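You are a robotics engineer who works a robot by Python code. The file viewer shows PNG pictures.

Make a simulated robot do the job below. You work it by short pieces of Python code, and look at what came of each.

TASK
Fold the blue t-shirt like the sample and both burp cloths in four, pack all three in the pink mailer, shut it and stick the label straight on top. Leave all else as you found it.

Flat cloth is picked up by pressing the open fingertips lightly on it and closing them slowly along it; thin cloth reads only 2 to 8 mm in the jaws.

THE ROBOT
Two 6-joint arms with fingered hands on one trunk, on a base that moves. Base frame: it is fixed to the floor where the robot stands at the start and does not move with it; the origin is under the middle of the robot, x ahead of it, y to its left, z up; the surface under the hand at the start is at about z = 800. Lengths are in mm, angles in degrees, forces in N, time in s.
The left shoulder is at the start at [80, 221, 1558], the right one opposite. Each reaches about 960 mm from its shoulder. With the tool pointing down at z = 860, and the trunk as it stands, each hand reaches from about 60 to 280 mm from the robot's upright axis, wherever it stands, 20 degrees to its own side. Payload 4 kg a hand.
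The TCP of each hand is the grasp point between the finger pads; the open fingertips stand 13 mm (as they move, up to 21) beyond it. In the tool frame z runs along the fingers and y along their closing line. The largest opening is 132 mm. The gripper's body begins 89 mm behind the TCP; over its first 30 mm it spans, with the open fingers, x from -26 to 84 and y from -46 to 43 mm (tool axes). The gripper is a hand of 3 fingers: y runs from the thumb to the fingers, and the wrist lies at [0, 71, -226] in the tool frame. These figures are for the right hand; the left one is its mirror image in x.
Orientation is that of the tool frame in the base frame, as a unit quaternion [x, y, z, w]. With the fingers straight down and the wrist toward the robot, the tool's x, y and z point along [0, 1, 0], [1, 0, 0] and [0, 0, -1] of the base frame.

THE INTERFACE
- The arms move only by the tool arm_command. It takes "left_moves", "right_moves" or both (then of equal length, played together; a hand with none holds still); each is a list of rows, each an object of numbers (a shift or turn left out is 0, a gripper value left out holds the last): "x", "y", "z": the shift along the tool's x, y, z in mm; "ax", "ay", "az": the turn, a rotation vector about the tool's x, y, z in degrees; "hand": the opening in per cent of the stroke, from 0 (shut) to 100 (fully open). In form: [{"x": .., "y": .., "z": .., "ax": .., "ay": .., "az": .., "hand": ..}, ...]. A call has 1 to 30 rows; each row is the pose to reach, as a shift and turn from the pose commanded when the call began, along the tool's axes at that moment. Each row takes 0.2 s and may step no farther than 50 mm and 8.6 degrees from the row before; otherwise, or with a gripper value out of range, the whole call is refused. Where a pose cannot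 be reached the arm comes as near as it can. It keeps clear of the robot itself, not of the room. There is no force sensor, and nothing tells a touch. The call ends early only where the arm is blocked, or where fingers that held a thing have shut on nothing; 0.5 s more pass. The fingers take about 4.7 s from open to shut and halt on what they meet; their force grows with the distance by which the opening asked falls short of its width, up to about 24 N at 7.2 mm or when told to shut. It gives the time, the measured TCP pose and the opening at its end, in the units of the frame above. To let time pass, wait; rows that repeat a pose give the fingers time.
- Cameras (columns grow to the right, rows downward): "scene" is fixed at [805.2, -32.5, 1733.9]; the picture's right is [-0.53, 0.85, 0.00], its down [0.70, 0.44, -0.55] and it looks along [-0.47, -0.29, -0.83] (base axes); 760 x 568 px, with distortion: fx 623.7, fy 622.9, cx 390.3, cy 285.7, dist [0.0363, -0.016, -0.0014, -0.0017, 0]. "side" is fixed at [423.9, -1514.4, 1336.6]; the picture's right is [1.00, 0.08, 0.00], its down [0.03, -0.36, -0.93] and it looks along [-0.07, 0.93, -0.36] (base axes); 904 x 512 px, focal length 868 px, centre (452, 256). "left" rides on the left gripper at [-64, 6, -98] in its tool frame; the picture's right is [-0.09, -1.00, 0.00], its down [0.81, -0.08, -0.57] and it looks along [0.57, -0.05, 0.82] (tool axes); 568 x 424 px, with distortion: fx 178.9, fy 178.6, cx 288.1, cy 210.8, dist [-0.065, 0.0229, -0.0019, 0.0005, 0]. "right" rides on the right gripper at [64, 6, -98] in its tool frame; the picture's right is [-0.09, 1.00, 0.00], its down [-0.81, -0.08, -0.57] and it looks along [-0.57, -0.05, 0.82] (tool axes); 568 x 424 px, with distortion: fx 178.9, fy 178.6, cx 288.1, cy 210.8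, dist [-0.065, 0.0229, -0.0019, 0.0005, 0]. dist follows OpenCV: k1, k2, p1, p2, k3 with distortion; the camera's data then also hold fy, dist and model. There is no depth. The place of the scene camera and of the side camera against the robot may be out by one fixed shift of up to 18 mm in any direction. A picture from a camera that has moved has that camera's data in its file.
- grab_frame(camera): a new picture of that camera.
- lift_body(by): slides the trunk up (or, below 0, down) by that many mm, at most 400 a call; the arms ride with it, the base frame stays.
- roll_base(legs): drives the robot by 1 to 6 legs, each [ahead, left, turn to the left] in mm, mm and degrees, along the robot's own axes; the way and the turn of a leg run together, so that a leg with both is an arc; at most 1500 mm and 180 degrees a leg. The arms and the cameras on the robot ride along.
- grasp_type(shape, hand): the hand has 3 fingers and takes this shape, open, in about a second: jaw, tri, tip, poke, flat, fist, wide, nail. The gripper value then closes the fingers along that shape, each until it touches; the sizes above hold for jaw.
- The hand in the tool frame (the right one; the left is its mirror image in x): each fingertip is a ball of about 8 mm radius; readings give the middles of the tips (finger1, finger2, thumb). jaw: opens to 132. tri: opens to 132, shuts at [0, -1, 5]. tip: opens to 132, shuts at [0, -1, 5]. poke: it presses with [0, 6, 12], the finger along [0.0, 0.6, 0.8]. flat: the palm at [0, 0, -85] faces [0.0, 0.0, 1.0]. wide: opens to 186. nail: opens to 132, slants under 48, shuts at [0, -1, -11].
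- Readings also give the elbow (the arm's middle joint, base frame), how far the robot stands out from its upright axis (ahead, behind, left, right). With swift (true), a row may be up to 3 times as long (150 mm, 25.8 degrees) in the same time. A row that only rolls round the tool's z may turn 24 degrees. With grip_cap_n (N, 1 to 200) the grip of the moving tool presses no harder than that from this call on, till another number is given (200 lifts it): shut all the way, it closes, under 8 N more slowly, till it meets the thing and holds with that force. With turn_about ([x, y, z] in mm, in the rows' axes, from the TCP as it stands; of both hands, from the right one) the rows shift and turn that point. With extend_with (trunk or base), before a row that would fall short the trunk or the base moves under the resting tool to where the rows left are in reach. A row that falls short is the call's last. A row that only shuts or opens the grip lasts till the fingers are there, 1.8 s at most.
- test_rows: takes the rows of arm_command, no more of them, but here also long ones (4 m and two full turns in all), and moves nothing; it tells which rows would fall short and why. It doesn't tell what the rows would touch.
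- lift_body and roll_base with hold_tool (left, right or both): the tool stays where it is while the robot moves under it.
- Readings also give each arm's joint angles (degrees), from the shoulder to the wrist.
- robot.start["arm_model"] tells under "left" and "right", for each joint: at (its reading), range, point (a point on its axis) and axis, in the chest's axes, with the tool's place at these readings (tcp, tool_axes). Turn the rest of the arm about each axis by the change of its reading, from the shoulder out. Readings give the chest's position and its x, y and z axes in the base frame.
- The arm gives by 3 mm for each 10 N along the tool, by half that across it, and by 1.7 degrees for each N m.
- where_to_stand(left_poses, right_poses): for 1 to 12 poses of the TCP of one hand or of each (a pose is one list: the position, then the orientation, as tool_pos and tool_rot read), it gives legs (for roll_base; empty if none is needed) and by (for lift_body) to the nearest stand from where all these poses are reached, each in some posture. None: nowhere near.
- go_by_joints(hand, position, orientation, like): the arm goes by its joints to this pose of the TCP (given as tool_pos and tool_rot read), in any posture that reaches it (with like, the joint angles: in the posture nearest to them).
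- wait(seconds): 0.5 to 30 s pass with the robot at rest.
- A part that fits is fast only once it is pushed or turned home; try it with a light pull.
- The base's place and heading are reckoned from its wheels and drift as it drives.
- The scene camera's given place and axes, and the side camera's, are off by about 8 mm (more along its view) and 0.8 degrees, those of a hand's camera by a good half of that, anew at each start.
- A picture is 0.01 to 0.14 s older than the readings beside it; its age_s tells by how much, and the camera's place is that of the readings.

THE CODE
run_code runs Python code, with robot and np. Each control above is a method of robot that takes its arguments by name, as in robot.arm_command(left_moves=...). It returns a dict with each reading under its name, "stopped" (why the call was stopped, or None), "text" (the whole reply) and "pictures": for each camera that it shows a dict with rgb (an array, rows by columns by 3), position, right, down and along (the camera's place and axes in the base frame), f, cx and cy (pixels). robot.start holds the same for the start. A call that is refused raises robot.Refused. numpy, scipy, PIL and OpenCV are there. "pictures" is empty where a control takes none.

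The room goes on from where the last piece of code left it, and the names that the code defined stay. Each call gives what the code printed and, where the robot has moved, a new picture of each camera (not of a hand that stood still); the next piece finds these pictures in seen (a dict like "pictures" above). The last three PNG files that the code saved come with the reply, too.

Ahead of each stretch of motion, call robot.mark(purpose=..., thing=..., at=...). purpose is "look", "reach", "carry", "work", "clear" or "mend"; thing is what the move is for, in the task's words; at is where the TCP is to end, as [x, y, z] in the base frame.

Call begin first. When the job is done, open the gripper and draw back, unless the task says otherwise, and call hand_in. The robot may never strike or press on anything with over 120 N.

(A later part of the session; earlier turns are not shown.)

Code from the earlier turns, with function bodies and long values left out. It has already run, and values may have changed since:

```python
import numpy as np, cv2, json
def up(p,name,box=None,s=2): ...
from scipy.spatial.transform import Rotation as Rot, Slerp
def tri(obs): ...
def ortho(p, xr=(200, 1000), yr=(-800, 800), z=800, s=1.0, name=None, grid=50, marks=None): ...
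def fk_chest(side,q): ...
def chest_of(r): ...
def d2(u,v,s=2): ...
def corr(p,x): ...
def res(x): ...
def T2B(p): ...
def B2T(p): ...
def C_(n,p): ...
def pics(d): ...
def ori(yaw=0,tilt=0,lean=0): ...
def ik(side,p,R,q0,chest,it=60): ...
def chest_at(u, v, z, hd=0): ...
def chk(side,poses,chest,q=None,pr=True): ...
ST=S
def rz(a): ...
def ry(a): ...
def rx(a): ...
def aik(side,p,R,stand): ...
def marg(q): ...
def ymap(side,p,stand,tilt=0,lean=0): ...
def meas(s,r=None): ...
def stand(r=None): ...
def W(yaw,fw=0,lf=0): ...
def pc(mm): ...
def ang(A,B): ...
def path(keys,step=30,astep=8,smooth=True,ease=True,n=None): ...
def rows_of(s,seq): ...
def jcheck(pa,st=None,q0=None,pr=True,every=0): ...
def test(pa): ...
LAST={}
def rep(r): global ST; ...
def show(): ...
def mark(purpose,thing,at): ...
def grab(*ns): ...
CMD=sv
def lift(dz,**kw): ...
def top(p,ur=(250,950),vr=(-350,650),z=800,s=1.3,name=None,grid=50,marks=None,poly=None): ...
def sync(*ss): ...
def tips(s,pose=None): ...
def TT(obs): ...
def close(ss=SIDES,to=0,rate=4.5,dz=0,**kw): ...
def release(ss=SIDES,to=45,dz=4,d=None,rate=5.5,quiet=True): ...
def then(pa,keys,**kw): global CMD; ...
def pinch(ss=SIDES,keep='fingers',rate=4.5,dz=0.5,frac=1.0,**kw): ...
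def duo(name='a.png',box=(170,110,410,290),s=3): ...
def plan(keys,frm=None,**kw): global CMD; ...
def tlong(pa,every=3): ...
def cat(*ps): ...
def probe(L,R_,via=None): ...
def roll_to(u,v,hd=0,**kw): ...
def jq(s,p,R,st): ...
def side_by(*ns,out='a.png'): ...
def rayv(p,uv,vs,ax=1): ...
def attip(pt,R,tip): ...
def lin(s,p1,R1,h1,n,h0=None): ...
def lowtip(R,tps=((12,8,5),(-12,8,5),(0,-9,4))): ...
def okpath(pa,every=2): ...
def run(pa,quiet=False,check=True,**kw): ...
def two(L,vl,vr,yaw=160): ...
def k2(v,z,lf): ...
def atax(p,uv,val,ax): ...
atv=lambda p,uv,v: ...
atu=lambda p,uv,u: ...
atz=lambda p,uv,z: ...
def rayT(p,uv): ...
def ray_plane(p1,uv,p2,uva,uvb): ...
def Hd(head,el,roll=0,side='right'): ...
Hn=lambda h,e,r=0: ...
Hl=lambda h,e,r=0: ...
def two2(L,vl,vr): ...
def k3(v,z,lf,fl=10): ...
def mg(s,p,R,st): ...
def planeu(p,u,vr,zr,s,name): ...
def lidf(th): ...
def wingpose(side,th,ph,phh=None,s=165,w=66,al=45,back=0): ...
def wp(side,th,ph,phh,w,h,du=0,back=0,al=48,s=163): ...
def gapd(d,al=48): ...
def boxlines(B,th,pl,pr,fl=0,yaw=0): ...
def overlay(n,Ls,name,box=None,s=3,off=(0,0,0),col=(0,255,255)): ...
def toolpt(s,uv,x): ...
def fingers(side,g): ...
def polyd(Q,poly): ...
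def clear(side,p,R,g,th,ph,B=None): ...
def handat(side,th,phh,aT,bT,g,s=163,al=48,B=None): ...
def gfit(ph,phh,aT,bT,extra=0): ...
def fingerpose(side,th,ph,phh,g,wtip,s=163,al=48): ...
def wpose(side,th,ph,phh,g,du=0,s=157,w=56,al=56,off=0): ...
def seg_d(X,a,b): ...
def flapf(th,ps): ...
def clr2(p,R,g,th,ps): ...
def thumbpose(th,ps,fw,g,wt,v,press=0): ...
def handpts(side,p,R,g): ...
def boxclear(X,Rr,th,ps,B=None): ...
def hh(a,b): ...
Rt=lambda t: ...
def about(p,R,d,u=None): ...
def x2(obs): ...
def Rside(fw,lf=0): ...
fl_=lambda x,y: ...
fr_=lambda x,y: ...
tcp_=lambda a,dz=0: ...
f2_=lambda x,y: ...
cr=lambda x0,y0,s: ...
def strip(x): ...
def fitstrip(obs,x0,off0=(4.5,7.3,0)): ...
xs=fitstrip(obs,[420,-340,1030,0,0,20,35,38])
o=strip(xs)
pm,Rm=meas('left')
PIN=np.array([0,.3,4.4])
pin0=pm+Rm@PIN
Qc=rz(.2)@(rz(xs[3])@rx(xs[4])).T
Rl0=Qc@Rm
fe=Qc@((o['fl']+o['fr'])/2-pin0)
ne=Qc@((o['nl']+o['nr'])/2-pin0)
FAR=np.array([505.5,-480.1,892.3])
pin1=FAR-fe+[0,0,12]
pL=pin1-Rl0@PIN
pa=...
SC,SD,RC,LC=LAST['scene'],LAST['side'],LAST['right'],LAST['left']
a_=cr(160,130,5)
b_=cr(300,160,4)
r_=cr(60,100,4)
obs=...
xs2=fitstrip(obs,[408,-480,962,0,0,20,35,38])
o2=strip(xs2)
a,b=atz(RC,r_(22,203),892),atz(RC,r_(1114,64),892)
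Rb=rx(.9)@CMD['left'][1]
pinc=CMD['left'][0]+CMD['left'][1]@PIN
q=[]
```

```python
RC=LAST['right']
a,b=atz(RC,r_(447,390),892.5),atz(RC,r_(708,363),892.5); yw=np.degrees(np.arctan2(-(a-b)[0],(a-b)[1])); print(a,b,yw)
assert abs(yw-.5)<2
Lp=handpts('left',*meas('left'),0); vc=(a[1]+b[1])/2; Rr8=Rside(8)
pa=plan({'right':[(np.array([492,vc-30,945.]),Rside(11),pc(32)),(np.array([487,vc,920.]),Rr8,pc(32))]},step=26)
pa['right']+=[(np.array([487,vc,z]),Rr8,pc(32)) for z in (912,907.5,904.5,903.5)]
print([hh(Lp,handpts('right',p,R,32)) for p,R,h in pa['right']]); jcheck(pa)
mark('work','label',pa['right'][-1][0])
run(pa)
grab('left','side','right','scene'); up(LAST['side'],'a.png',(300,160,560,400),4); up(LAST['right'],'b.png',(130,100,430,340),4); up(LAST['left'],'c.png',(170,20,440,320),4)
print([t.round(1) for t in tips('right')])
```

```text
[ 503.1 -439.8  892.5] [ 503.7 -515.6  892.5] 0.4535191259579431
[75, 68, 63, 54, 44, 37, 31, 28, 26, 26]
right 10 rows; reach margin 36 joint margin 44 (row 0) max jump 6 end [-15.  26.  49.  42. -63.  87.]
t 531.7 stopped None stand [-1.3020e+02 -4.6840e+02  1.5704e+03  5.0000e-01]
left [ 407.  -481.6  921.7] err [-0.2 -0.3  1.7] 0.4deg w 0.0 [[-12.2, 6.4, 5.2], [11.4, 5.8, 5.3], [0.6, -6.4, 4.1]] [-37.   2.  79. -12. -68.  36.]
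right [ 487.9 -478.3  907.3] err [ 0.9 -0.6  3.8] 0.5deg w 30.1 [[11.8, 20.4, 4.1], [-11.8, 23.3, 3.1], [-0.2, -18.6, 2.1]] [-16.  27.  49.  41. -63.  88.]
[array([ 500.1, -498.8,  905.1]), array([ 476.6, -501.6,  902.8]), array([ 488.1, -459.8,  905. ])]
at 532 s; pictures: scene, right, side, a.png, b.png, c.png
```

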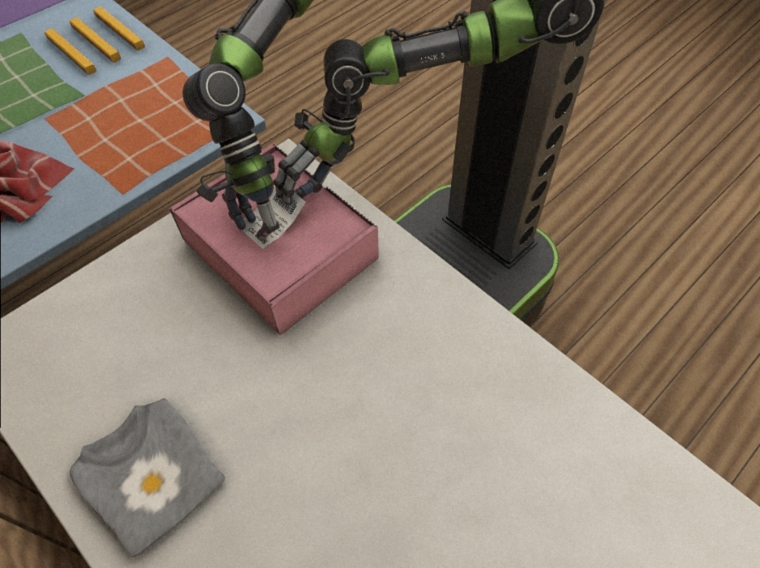

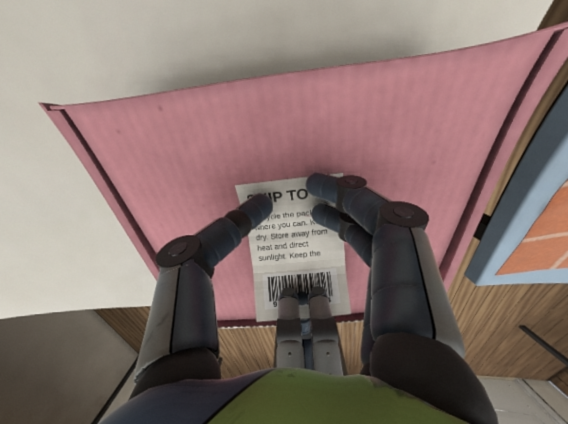

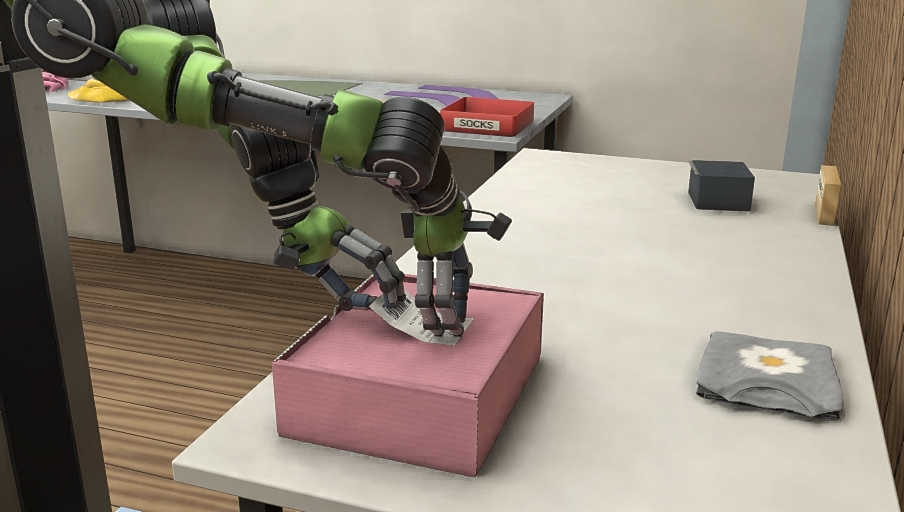

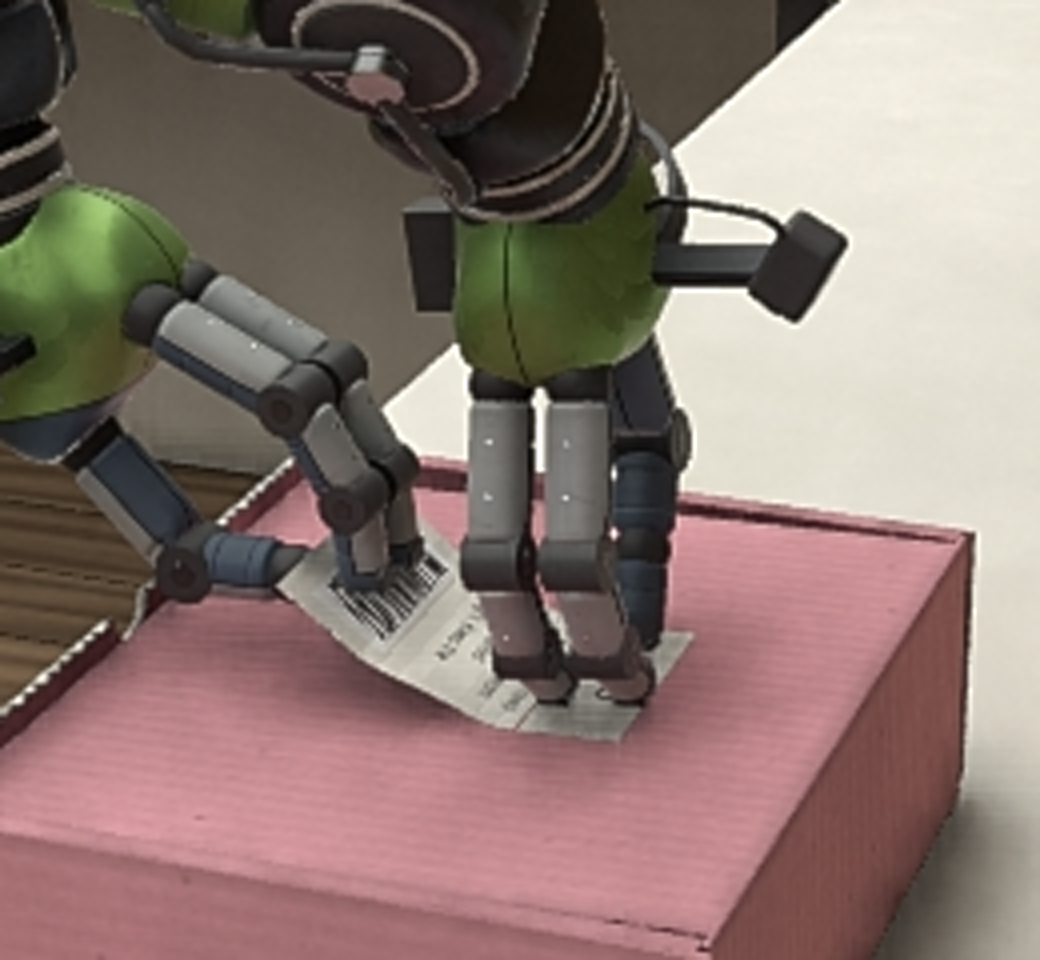

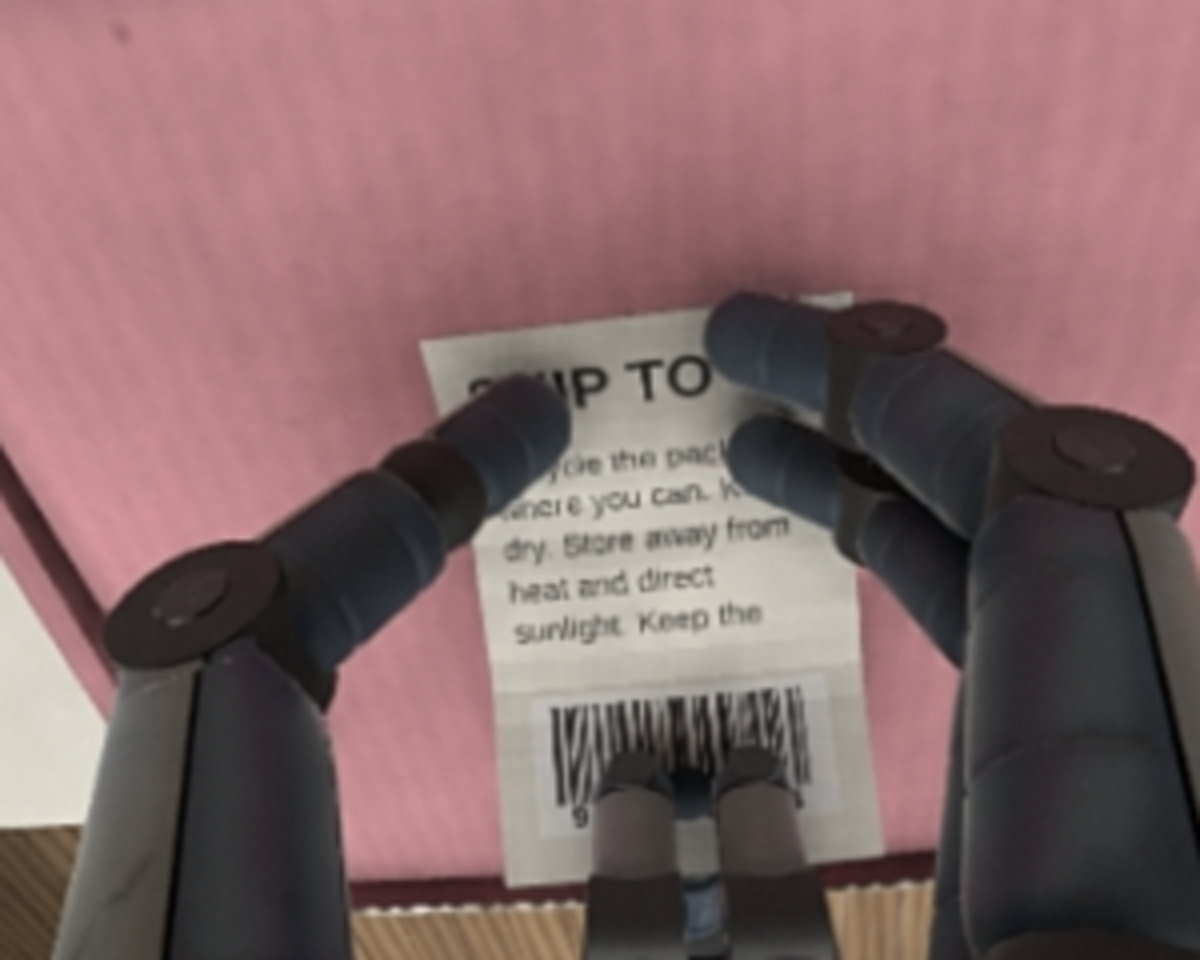

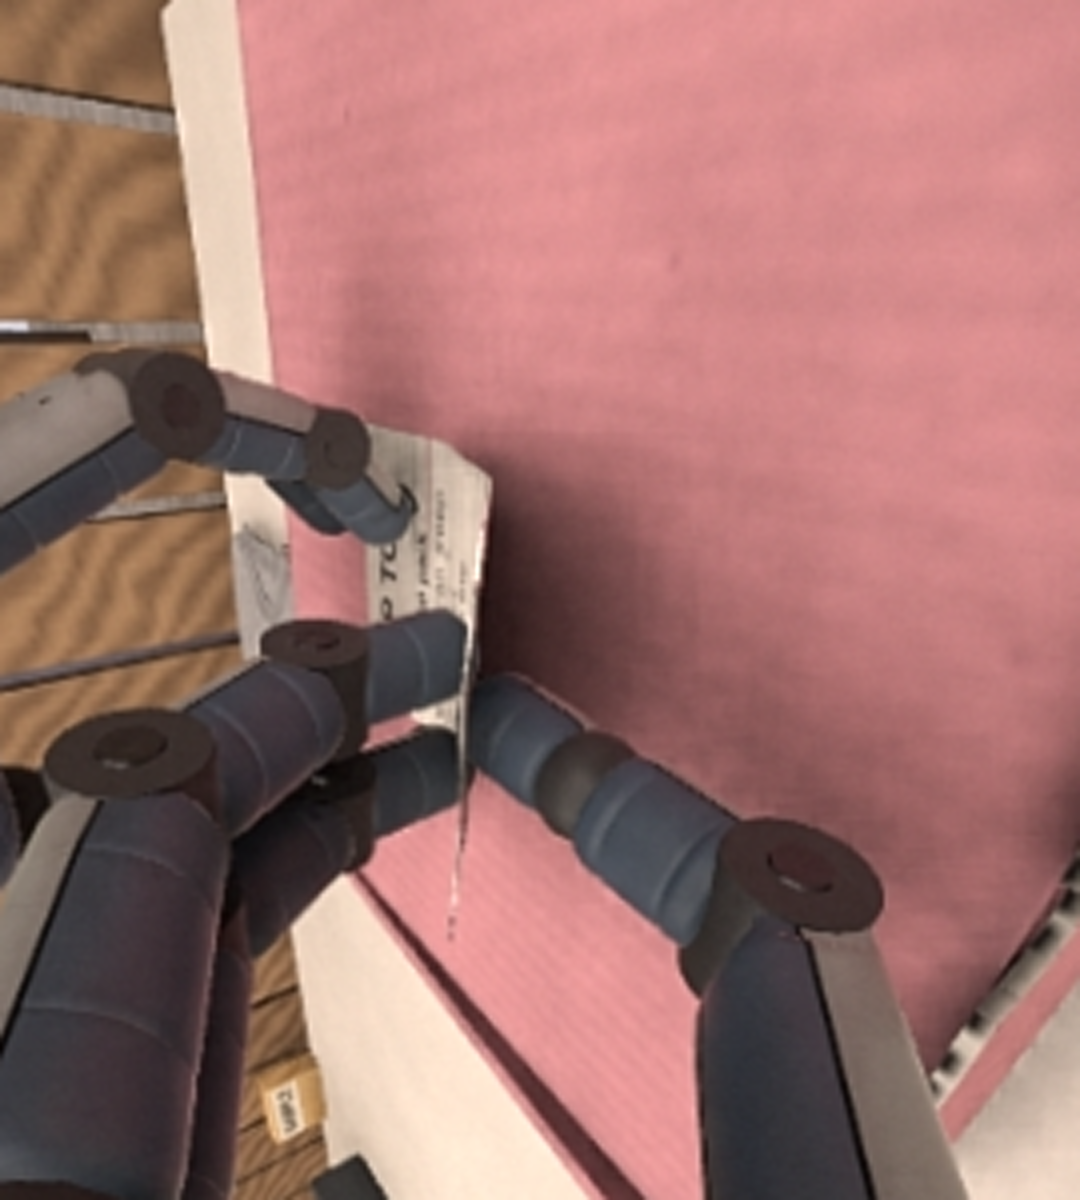

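```python
p,R,_=CMD['left']
q=[(p+[0,0,.5],R,pc(8)),(p+[-1,0,1.5],R,pc(14)),(p+[-7,0,3],R,pc(18)),(p+[-18,0,4],R,pc(22)),(p+[-32,0,7],R,pc(26)),(p+[-48,6,16],R,pc(30)),(p+[-58,28,34],R,pc(35)),(p+[-56,62,52],R,pc(40)),(p+[-44,100,66],R,pc(45)),(p+[-28,138,76],R,pc(50)),(p+[-12,172,82],R,pc(55)),(p+[-4,190,84],R,pc(60))]
for p_,R_,h in q: X,Rr=handpts('left',p_+[0,0,1.5],R_,h*1.32); print(p_.round(0),(X[:,2]-Rr).min().round(1),end='; ')
jcheck({'left':q})
mark('clear','label',q[-1][0])
run({'left':q})
grab('left','side','right','scene'); up(LAST['side'],'a.png',(300,160,560,400),4); up(LAST['right'],'b.png',(130,100,430,340),4)
```

```text
[ 407. -481.  920.] 894.7; [ 406. -481.  921.] 893.8; [ 400. -481.  923.] 894.0; [ 389. -481.  924.] 893.6; [ 375. -481.  927.] 895.2; [ 359. -475.  936.] 902.9; [ 349. -453.  954.] 919.2; [ 351. -419.  972.] 935.5; [ 363. -381.  986.] 948.1; [ 379. -343.  996.] 956.6; [ 395. -309. 1002.] 961.2; [ 403. -291. 1004.] 961.8; left 12 rows; reach margin 116 joint margin 38 (row 11) max jump 8 end [ -8. -12. 106.  -3. -78.   4.]
t 536.0 stopped None stand [-1.3020e+02 -4.6840e+02  1.5704e+03  5.0000e-01]
left [ 403.1 -291.  1005. ] err [-0.   0.3  1. ] 0.3deg w 58.6 [[-12.0, 37.4, 5.0], [12.1, 37.0, 4.9], [-0.3, -38.8, 3.8]] [ -8. -12. 107.  -3. -78.   3.]
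right [ 487.9 -475.9  908.6] err [0.9 1.8 5.1] 0.4deg w 32.5 [[11.9, 23.4, 5.5], [-11.7, 24.4, 5.5], [0.8, -24.6, 4.7]] [-16.  27.  49.  41. -63.  88.]
at 536 s; pictures: scene, left, side, a.png, b.png
```

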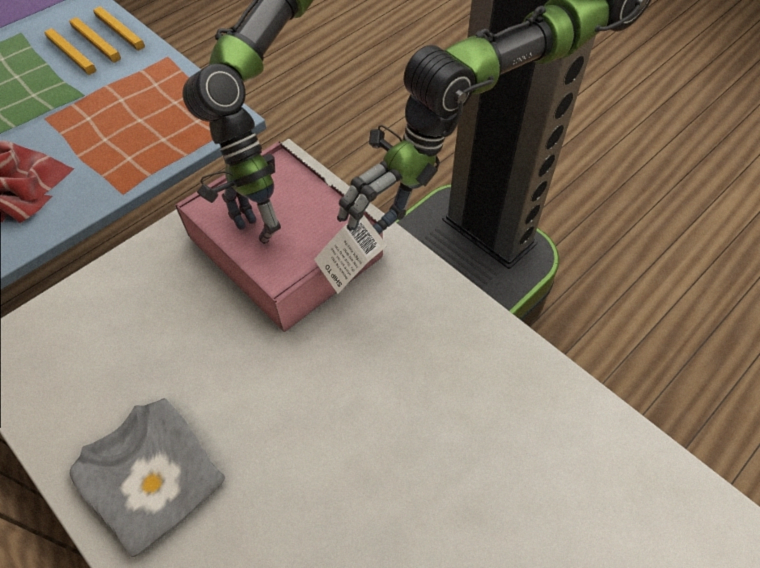

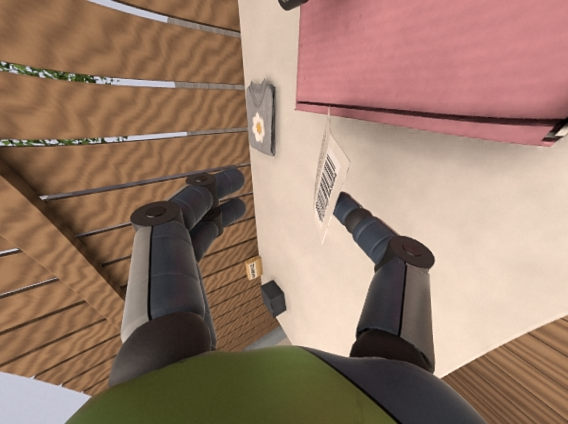

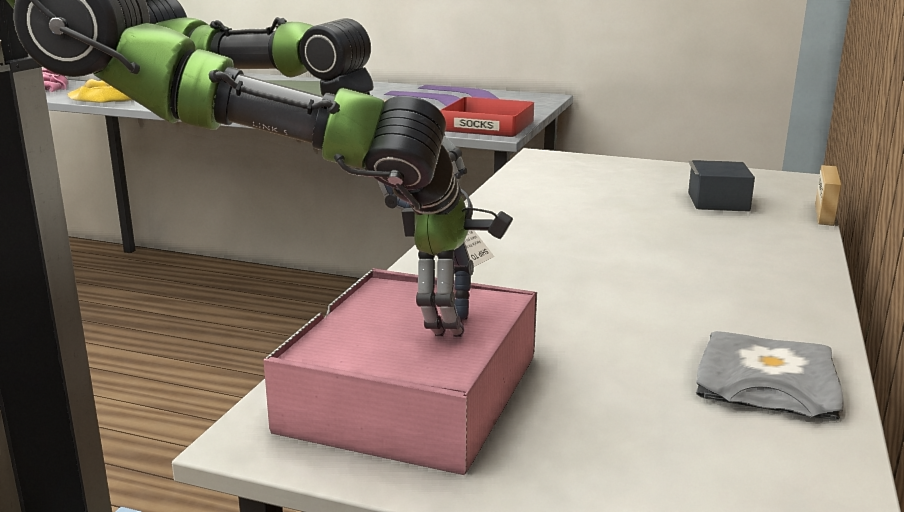

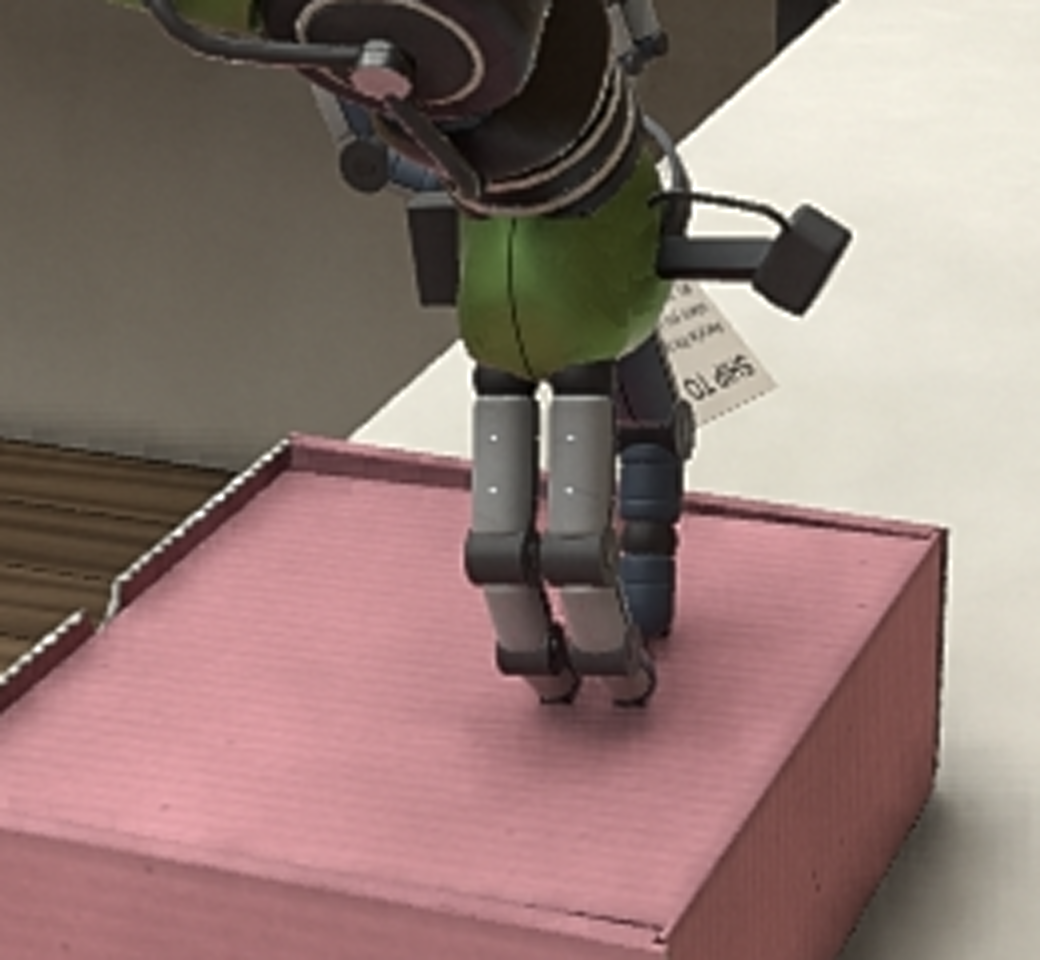

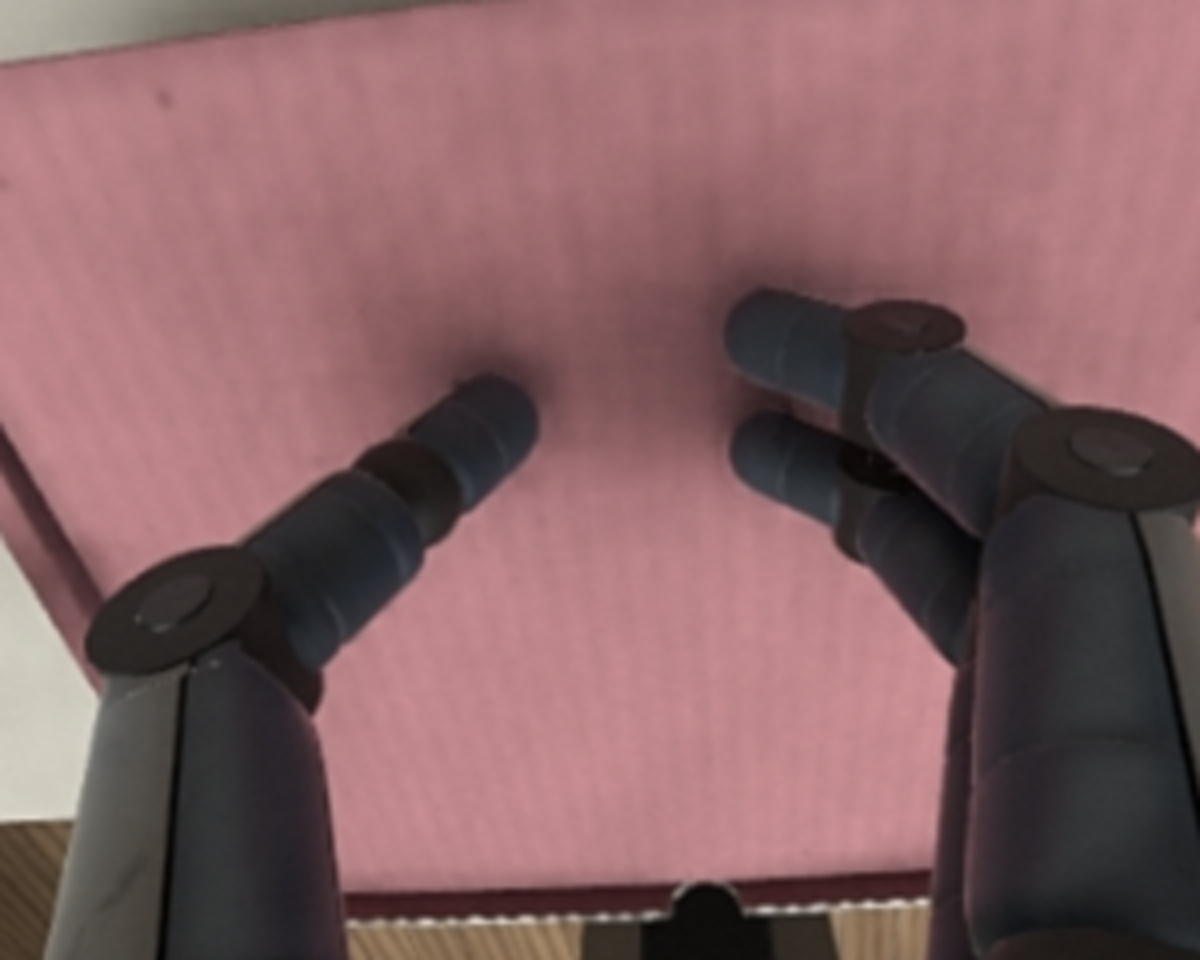

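```python
up(LAST['left'],'a.png',(280,90,420,270),7); up(LAST['scene'],'b.png',(290,170,420,310),8)
print(ST['text'][:1500])
```

```text
time: 536.0
left_tool_pos: [320.1, -380.4, 1005.0]
left_tool_rot: [0.716, 0.51, 0.294, 0.377]
left_gripper_width: 58.6
left_shape: jaw
left_fingertips: [[-12.0, 37.4, 5.0], [12.1, 37.0, 4.9], [-0.3, -38.8, 3.8]]
left_joint angles: [-7.7, -11.6, 0.0, 106.6, -3.2, -78.0, 3.4]
left_elbow: [-147.0, -215.0, 1196.0]
right_tool_pos: [357.3, -580.4, 908.6]
right_tool_rot: [0.99, -0.121, 0.068, 0.012]
right_gripper_width: 32.5
right_shape: jaw
right_fingertips: [[11.9, 23.4, 5.5], [-11.7, 24.4, 5.5], [0.8, -24.6, 4.7]]
right_joint angles: [-15.6, 26.8, 0.0, 49.1, 41.0, -62.9, 88.0]
right_elbow: [-13.0, -651.0, 1253.0]
left joints allow a turn about the tool's z of: [170.0, -170.0]
trunk travel left (down, up): [-823.0, 17.0]
robot x, y, heading: [-240.4, -422.6, -13.6]
stands out: [690.0, 290.0, 300.0, 310.0]
chest position: [-240.0, -424.0, 1570.4]
chest axes: [[0.9715, -0.2371, -0.0008], [0.2371, 0.9715, -0.0007], [0.0009, 0.0005, 1.0]]
at 536 s; pictures: a.png, b.png
```

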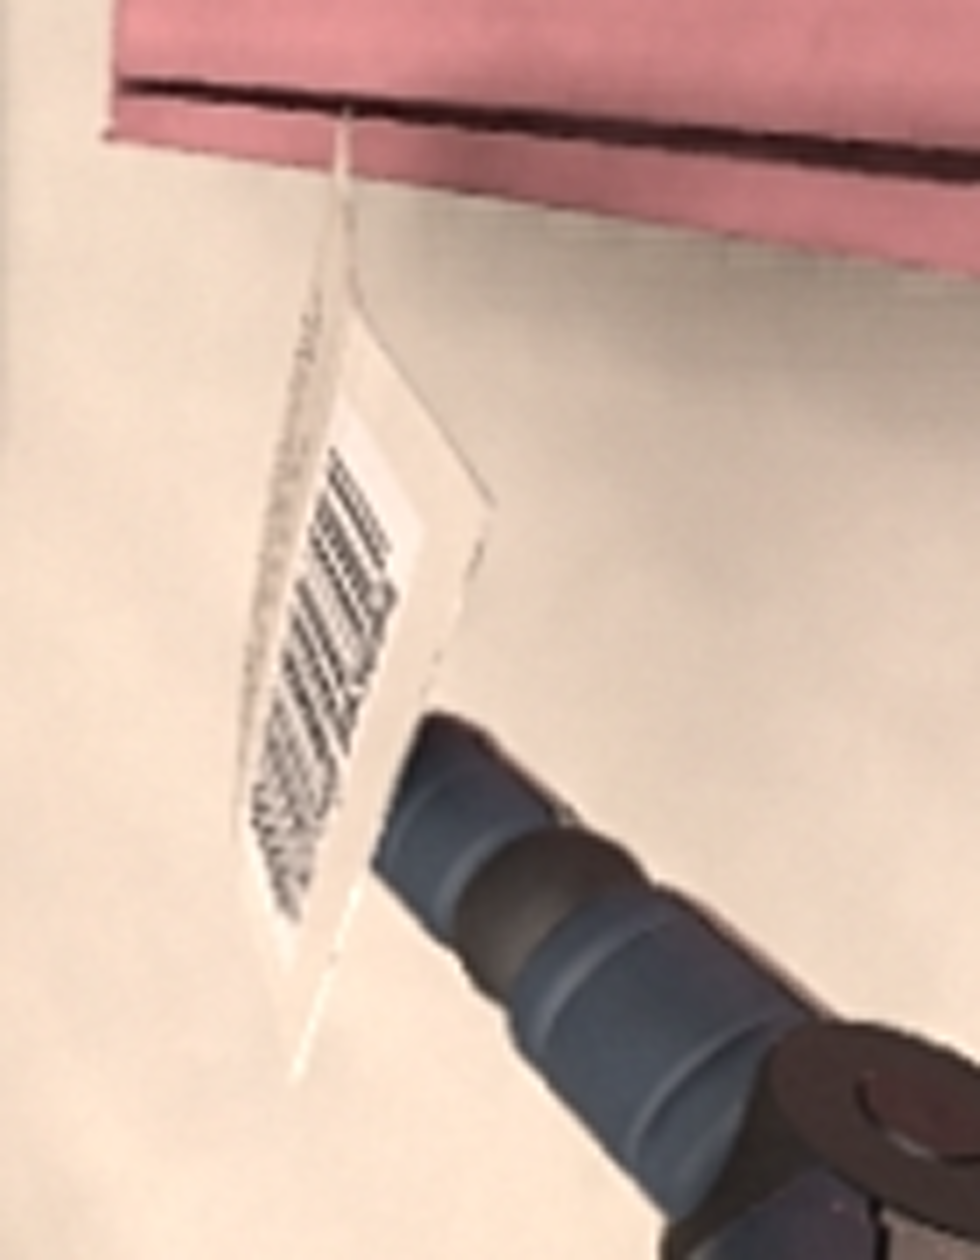

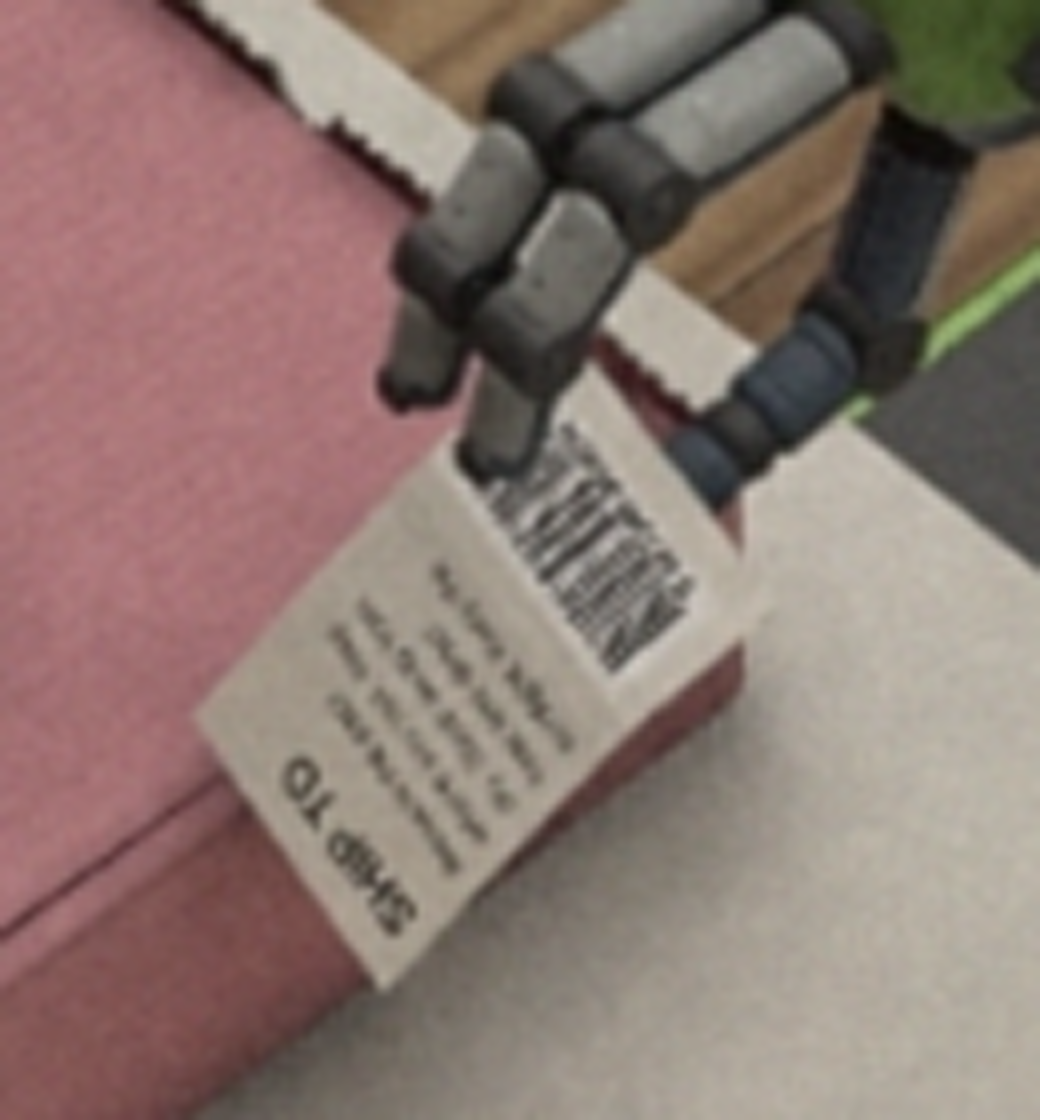

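```python
SC,SD,RC,LC=LAST['scene'],LAST['side'],LAST['right'],LAST['left']
a_=cr(290,170,8); c_=cr(280,90,7); b_=cr(300,160,4)
obs=[(SC,1,k,a_(*v),w) for k,v,w in (('fr',(195,716),2),('fl',(383,993),2),('nl',(775,597),1),('cr',(438,452),.7),('cl',(612,738),.7))]
obs+=[(SD,1,'fl',b_(777,386),2)]+[(LC,0,k,c_(*v),w) for k,v,w in (('nr',(497,507),1.5),('nl',(292,1085),1.5),('cr',(355,300),.5),('fr',(347,108),1.5),('cl',(240,830),.4))]
xs3=fitstrip(obs,[380,-290,985,-8,0,20,35,38],off0=(4.1,6.7,3)); o3=strip(xs3); print({k:v.round(1) for k,v in o3.items()})
tl=tips('left'); print([t.round(1) for t in tl])
Q=rz(xs3[3])@rx(xs3[4])@ry(xs3[5]); print('thumb in seg1',(Q.T@(tl[2]-xs3[:3])).round(1))
up(SC,'a.png',(160,130,400,340),5); up(RC,'b.png',(0,0,568,424),2)
print([t.round(1) for t in tips('right')])
```

```text
[ 383.8 -288.6  979.5  -11.4   -4.2   25.6   39.8   42.6  114.3   75.5
    4.8    4.9    2.4] sd yaw 0.34 res 1.84
{'nl': array([ 391.3, -251.7,  976.7]), 'nr': array([ 376.4, -325.6,  982.2]), 'cl': array([ 424.7, -259.6,  960.3]), 'cr': array([ 409.9, -333.5,  965.8]), 'dl': array([ 453.1, -267.1,  936. ]), 'dr': array([ 438.2, -341. ,  941.4]), 'fl': array([ 480.2, -274.5,  910.2]), 'fr': array([ 465.3, -348.4,  915.7])}
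[array([ 426.7, -305.6, 1033.2]), array([ 428. , -281.5, 1033.8]), array([ 385.3, -288.8,  970.4])]
thumb in seg1 [ 5.2  0.8 -7.5]
[array([ 500.5, -499.3,  905. ]), array([ 477.2, -500.3,  901.7]), array([ 489.3, -451.3,  903.9])]
at 536 s; pictures: a.png, b.png
```

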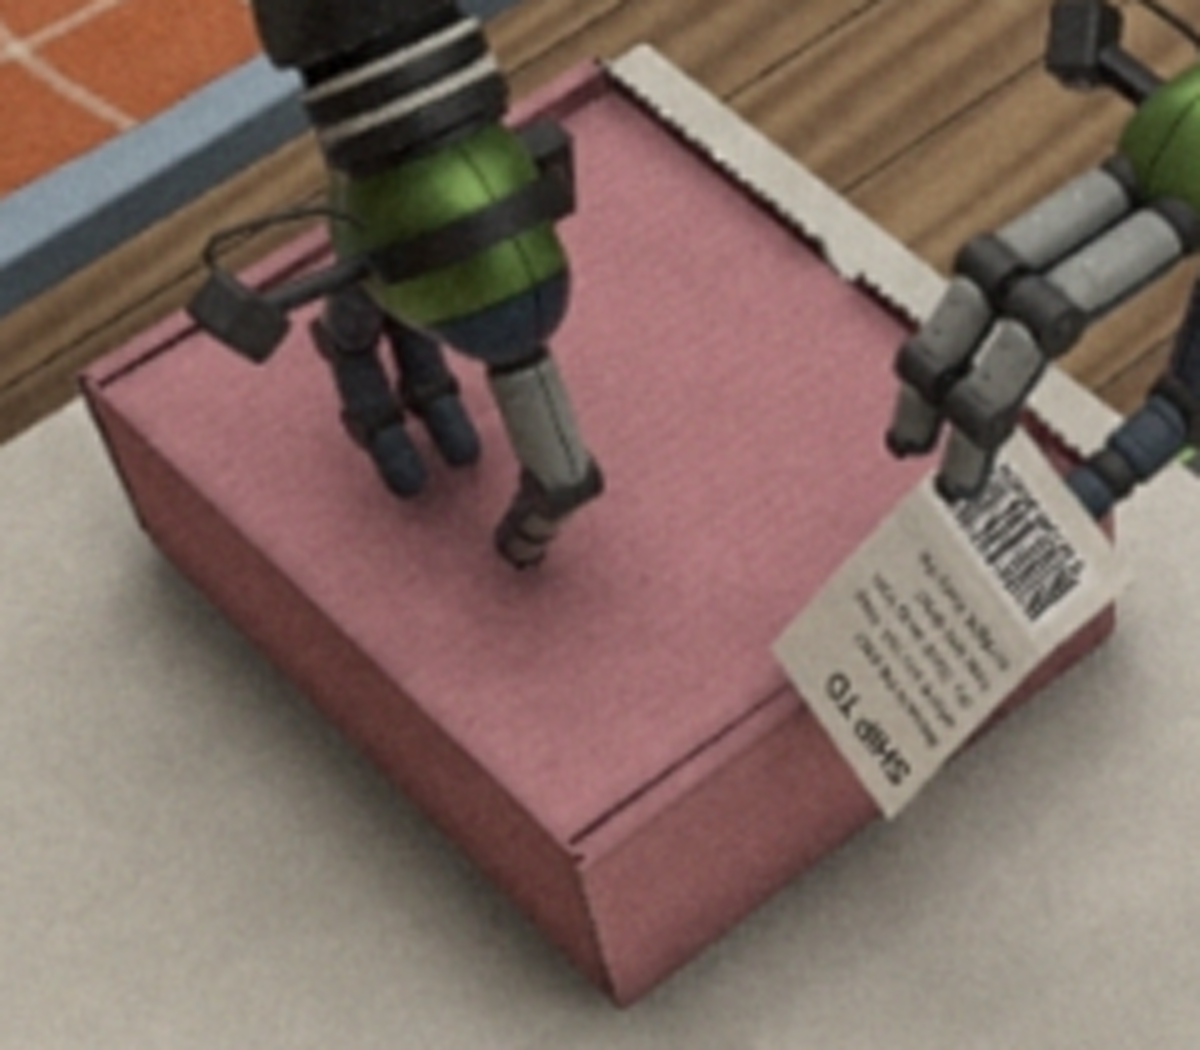

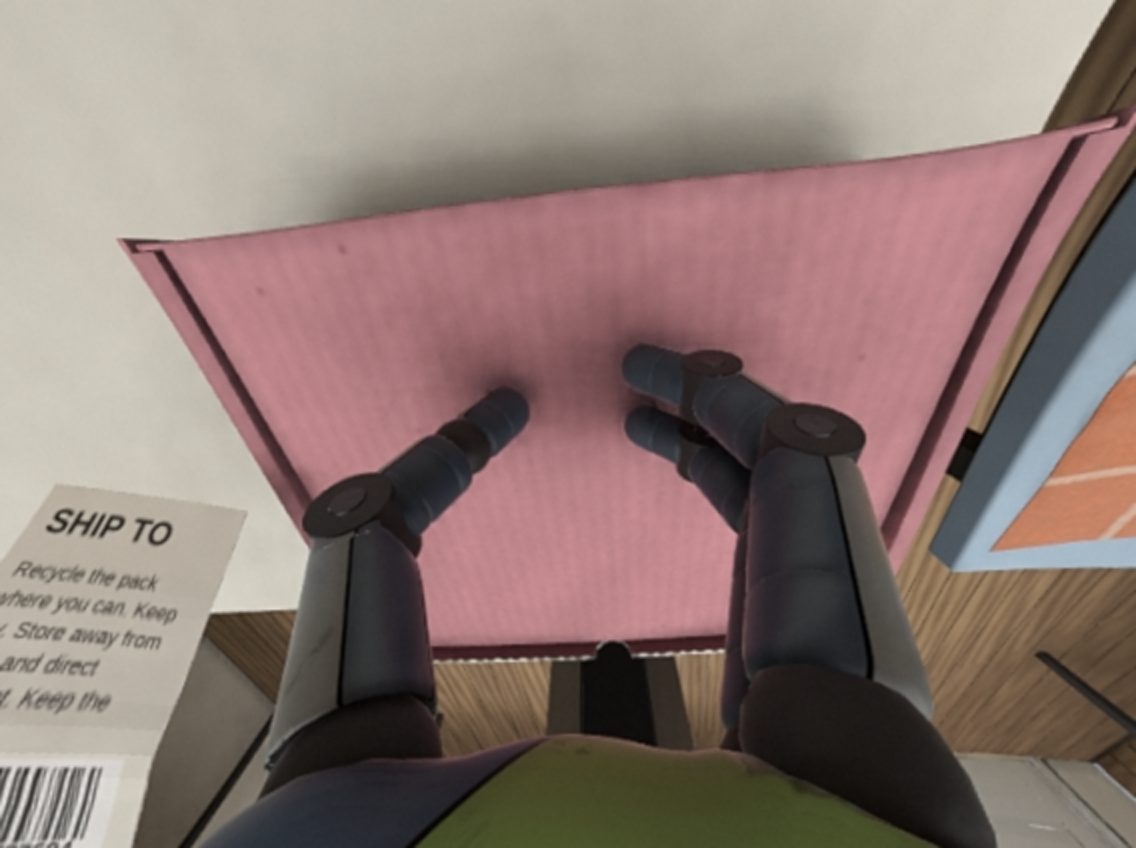

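```python
s5=cr(160,130,5)
bx={k:atz(SC,s5(*a),891) for k,a in {'fr':(78,378),'fl':(585,858),'nr':(597,60)}.items()}; print(bx)
a,b=atz(RC,(117/2,238/2),892),atz(RC,(1116/2,116/2),893); print(a,b,np.degrees(np.arctan2(-(a-b)[0],(a-b)[1])))
pm,Rm=meas('left'); THB=np.array(ST['left_fingertips'][2]); th0=pm+Rm@THB
Qc=rz(.3)@(rz(xs3[3])@rx(xs3[4])).T; Rl1=Qc@Rm
fe=Qc@((o3['fl']+o3['fr'])/2-th0); print(fe, np.degrees(np.arctan2(Rl1[0,2],-Rl1[2,2])))
FAR=np.array([494.5,-480,891.3]); th1=FAR-fe+[0,0,13]; pL=th1-Rl1@THB; hL=CMD['left'][2]
Sl=Slerp([0,1],Rot.from_matrix([CMD['left'][1],Rl1])); pr=CMD['right'][0]
pa=plan({'left':[(CMD['left'][0]+[2,-25,4],Sl([.15]).as_matrix()[0],hL),((CMD['left'][0]+pL)/2+[0,-15,8],Sl([.6]).as_matrix()[0],hL),(pL,Rl1,hL)],
 'right':[(pr+[1,-3,25],Rside(9),None),(np.array([500,-545,955.]),Rside(13),None),(np.array([505,-580,960.]),Rside(15),None)]},step=18)
print([hh(handpts('left',a[0],a[1],59),handpts('right',b[0],b[1],32)) for a,b in zip(pa['left'],pa['right'])],pL.round(1)); jcheck(pa); print(okpath(pa))
```

```text
{'fr': array([ 548.7, -630.6,  891. ]), 'fl': array([ 548.7, -345.5,  891. ]), 'nr': array([ 315.3, -628.5,  891. ])}
[ 555.1 -333.8  892. ] [ 553.4 -620.8  893. ] -0.33937869699378426
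[ 90.19530254  -0.31016631 -57.61597525] 57.261486281474895
[120, 104, 94, 89, 88, 86, 81, 73, 65, 55, 46, 40] [ 422.2 -480.7  996.5]
left 12 rows; reach margin 142 joint margin 31 (row 9) max jump 5 end [-41.   7.  85. -17. -85.  48.]
right 12 rows; reach margin 44 joint margin 42 (row 11) max jump 5 end [ -4.  18.  70.  41. -74.  82.]
True
at 536 s; pictures: scene, side
```

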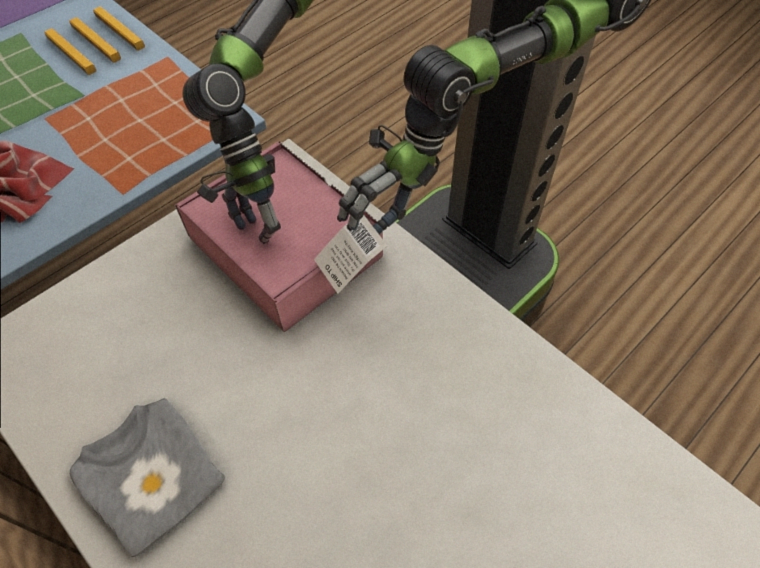

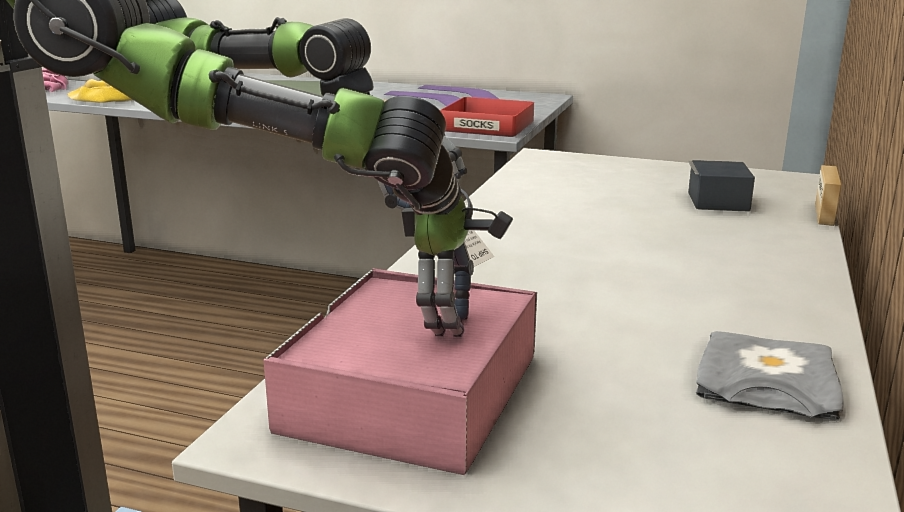

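```python
mark('mend','label',pL)
run(pa)
grab('left','side','right','scene'); up(LAST['side'],'a.png',(300,160,560,400),4); up(LAST['right'],'b.png',(50,100,350,350),4); up(LAST['scene'],'c.png',(160,130,390,320),5)
```

```text
t 539.9 stopped None stand [-1.3020e+02 -4.6840e+02  1.5704e+03  5.0000e-01]
left [ 421.6 -481.   998.2] err [-0.6 -0.3  1.7] 0.4deg w 59.8 [[-12.2, 38.1, 5.1], [12.1, 37.0, 4.9], [-0.3, -38.8, 3.8]] [-40.   6.  86. -17. -85.  47.]
right [ 505.5 -580.4  960.5] err [ 0.5 -0.4  0.5] 0.2deg w 32.2 [[11.9, 23.4, 5.5], [-11.7, 24.4, 5.5], [0.8, -24.6, 4.7]] [ -4.  18.  70.  40. -74.  82.]
at 540 s; pictures: scene, right, left, side, a.png, b.png, c.png
```

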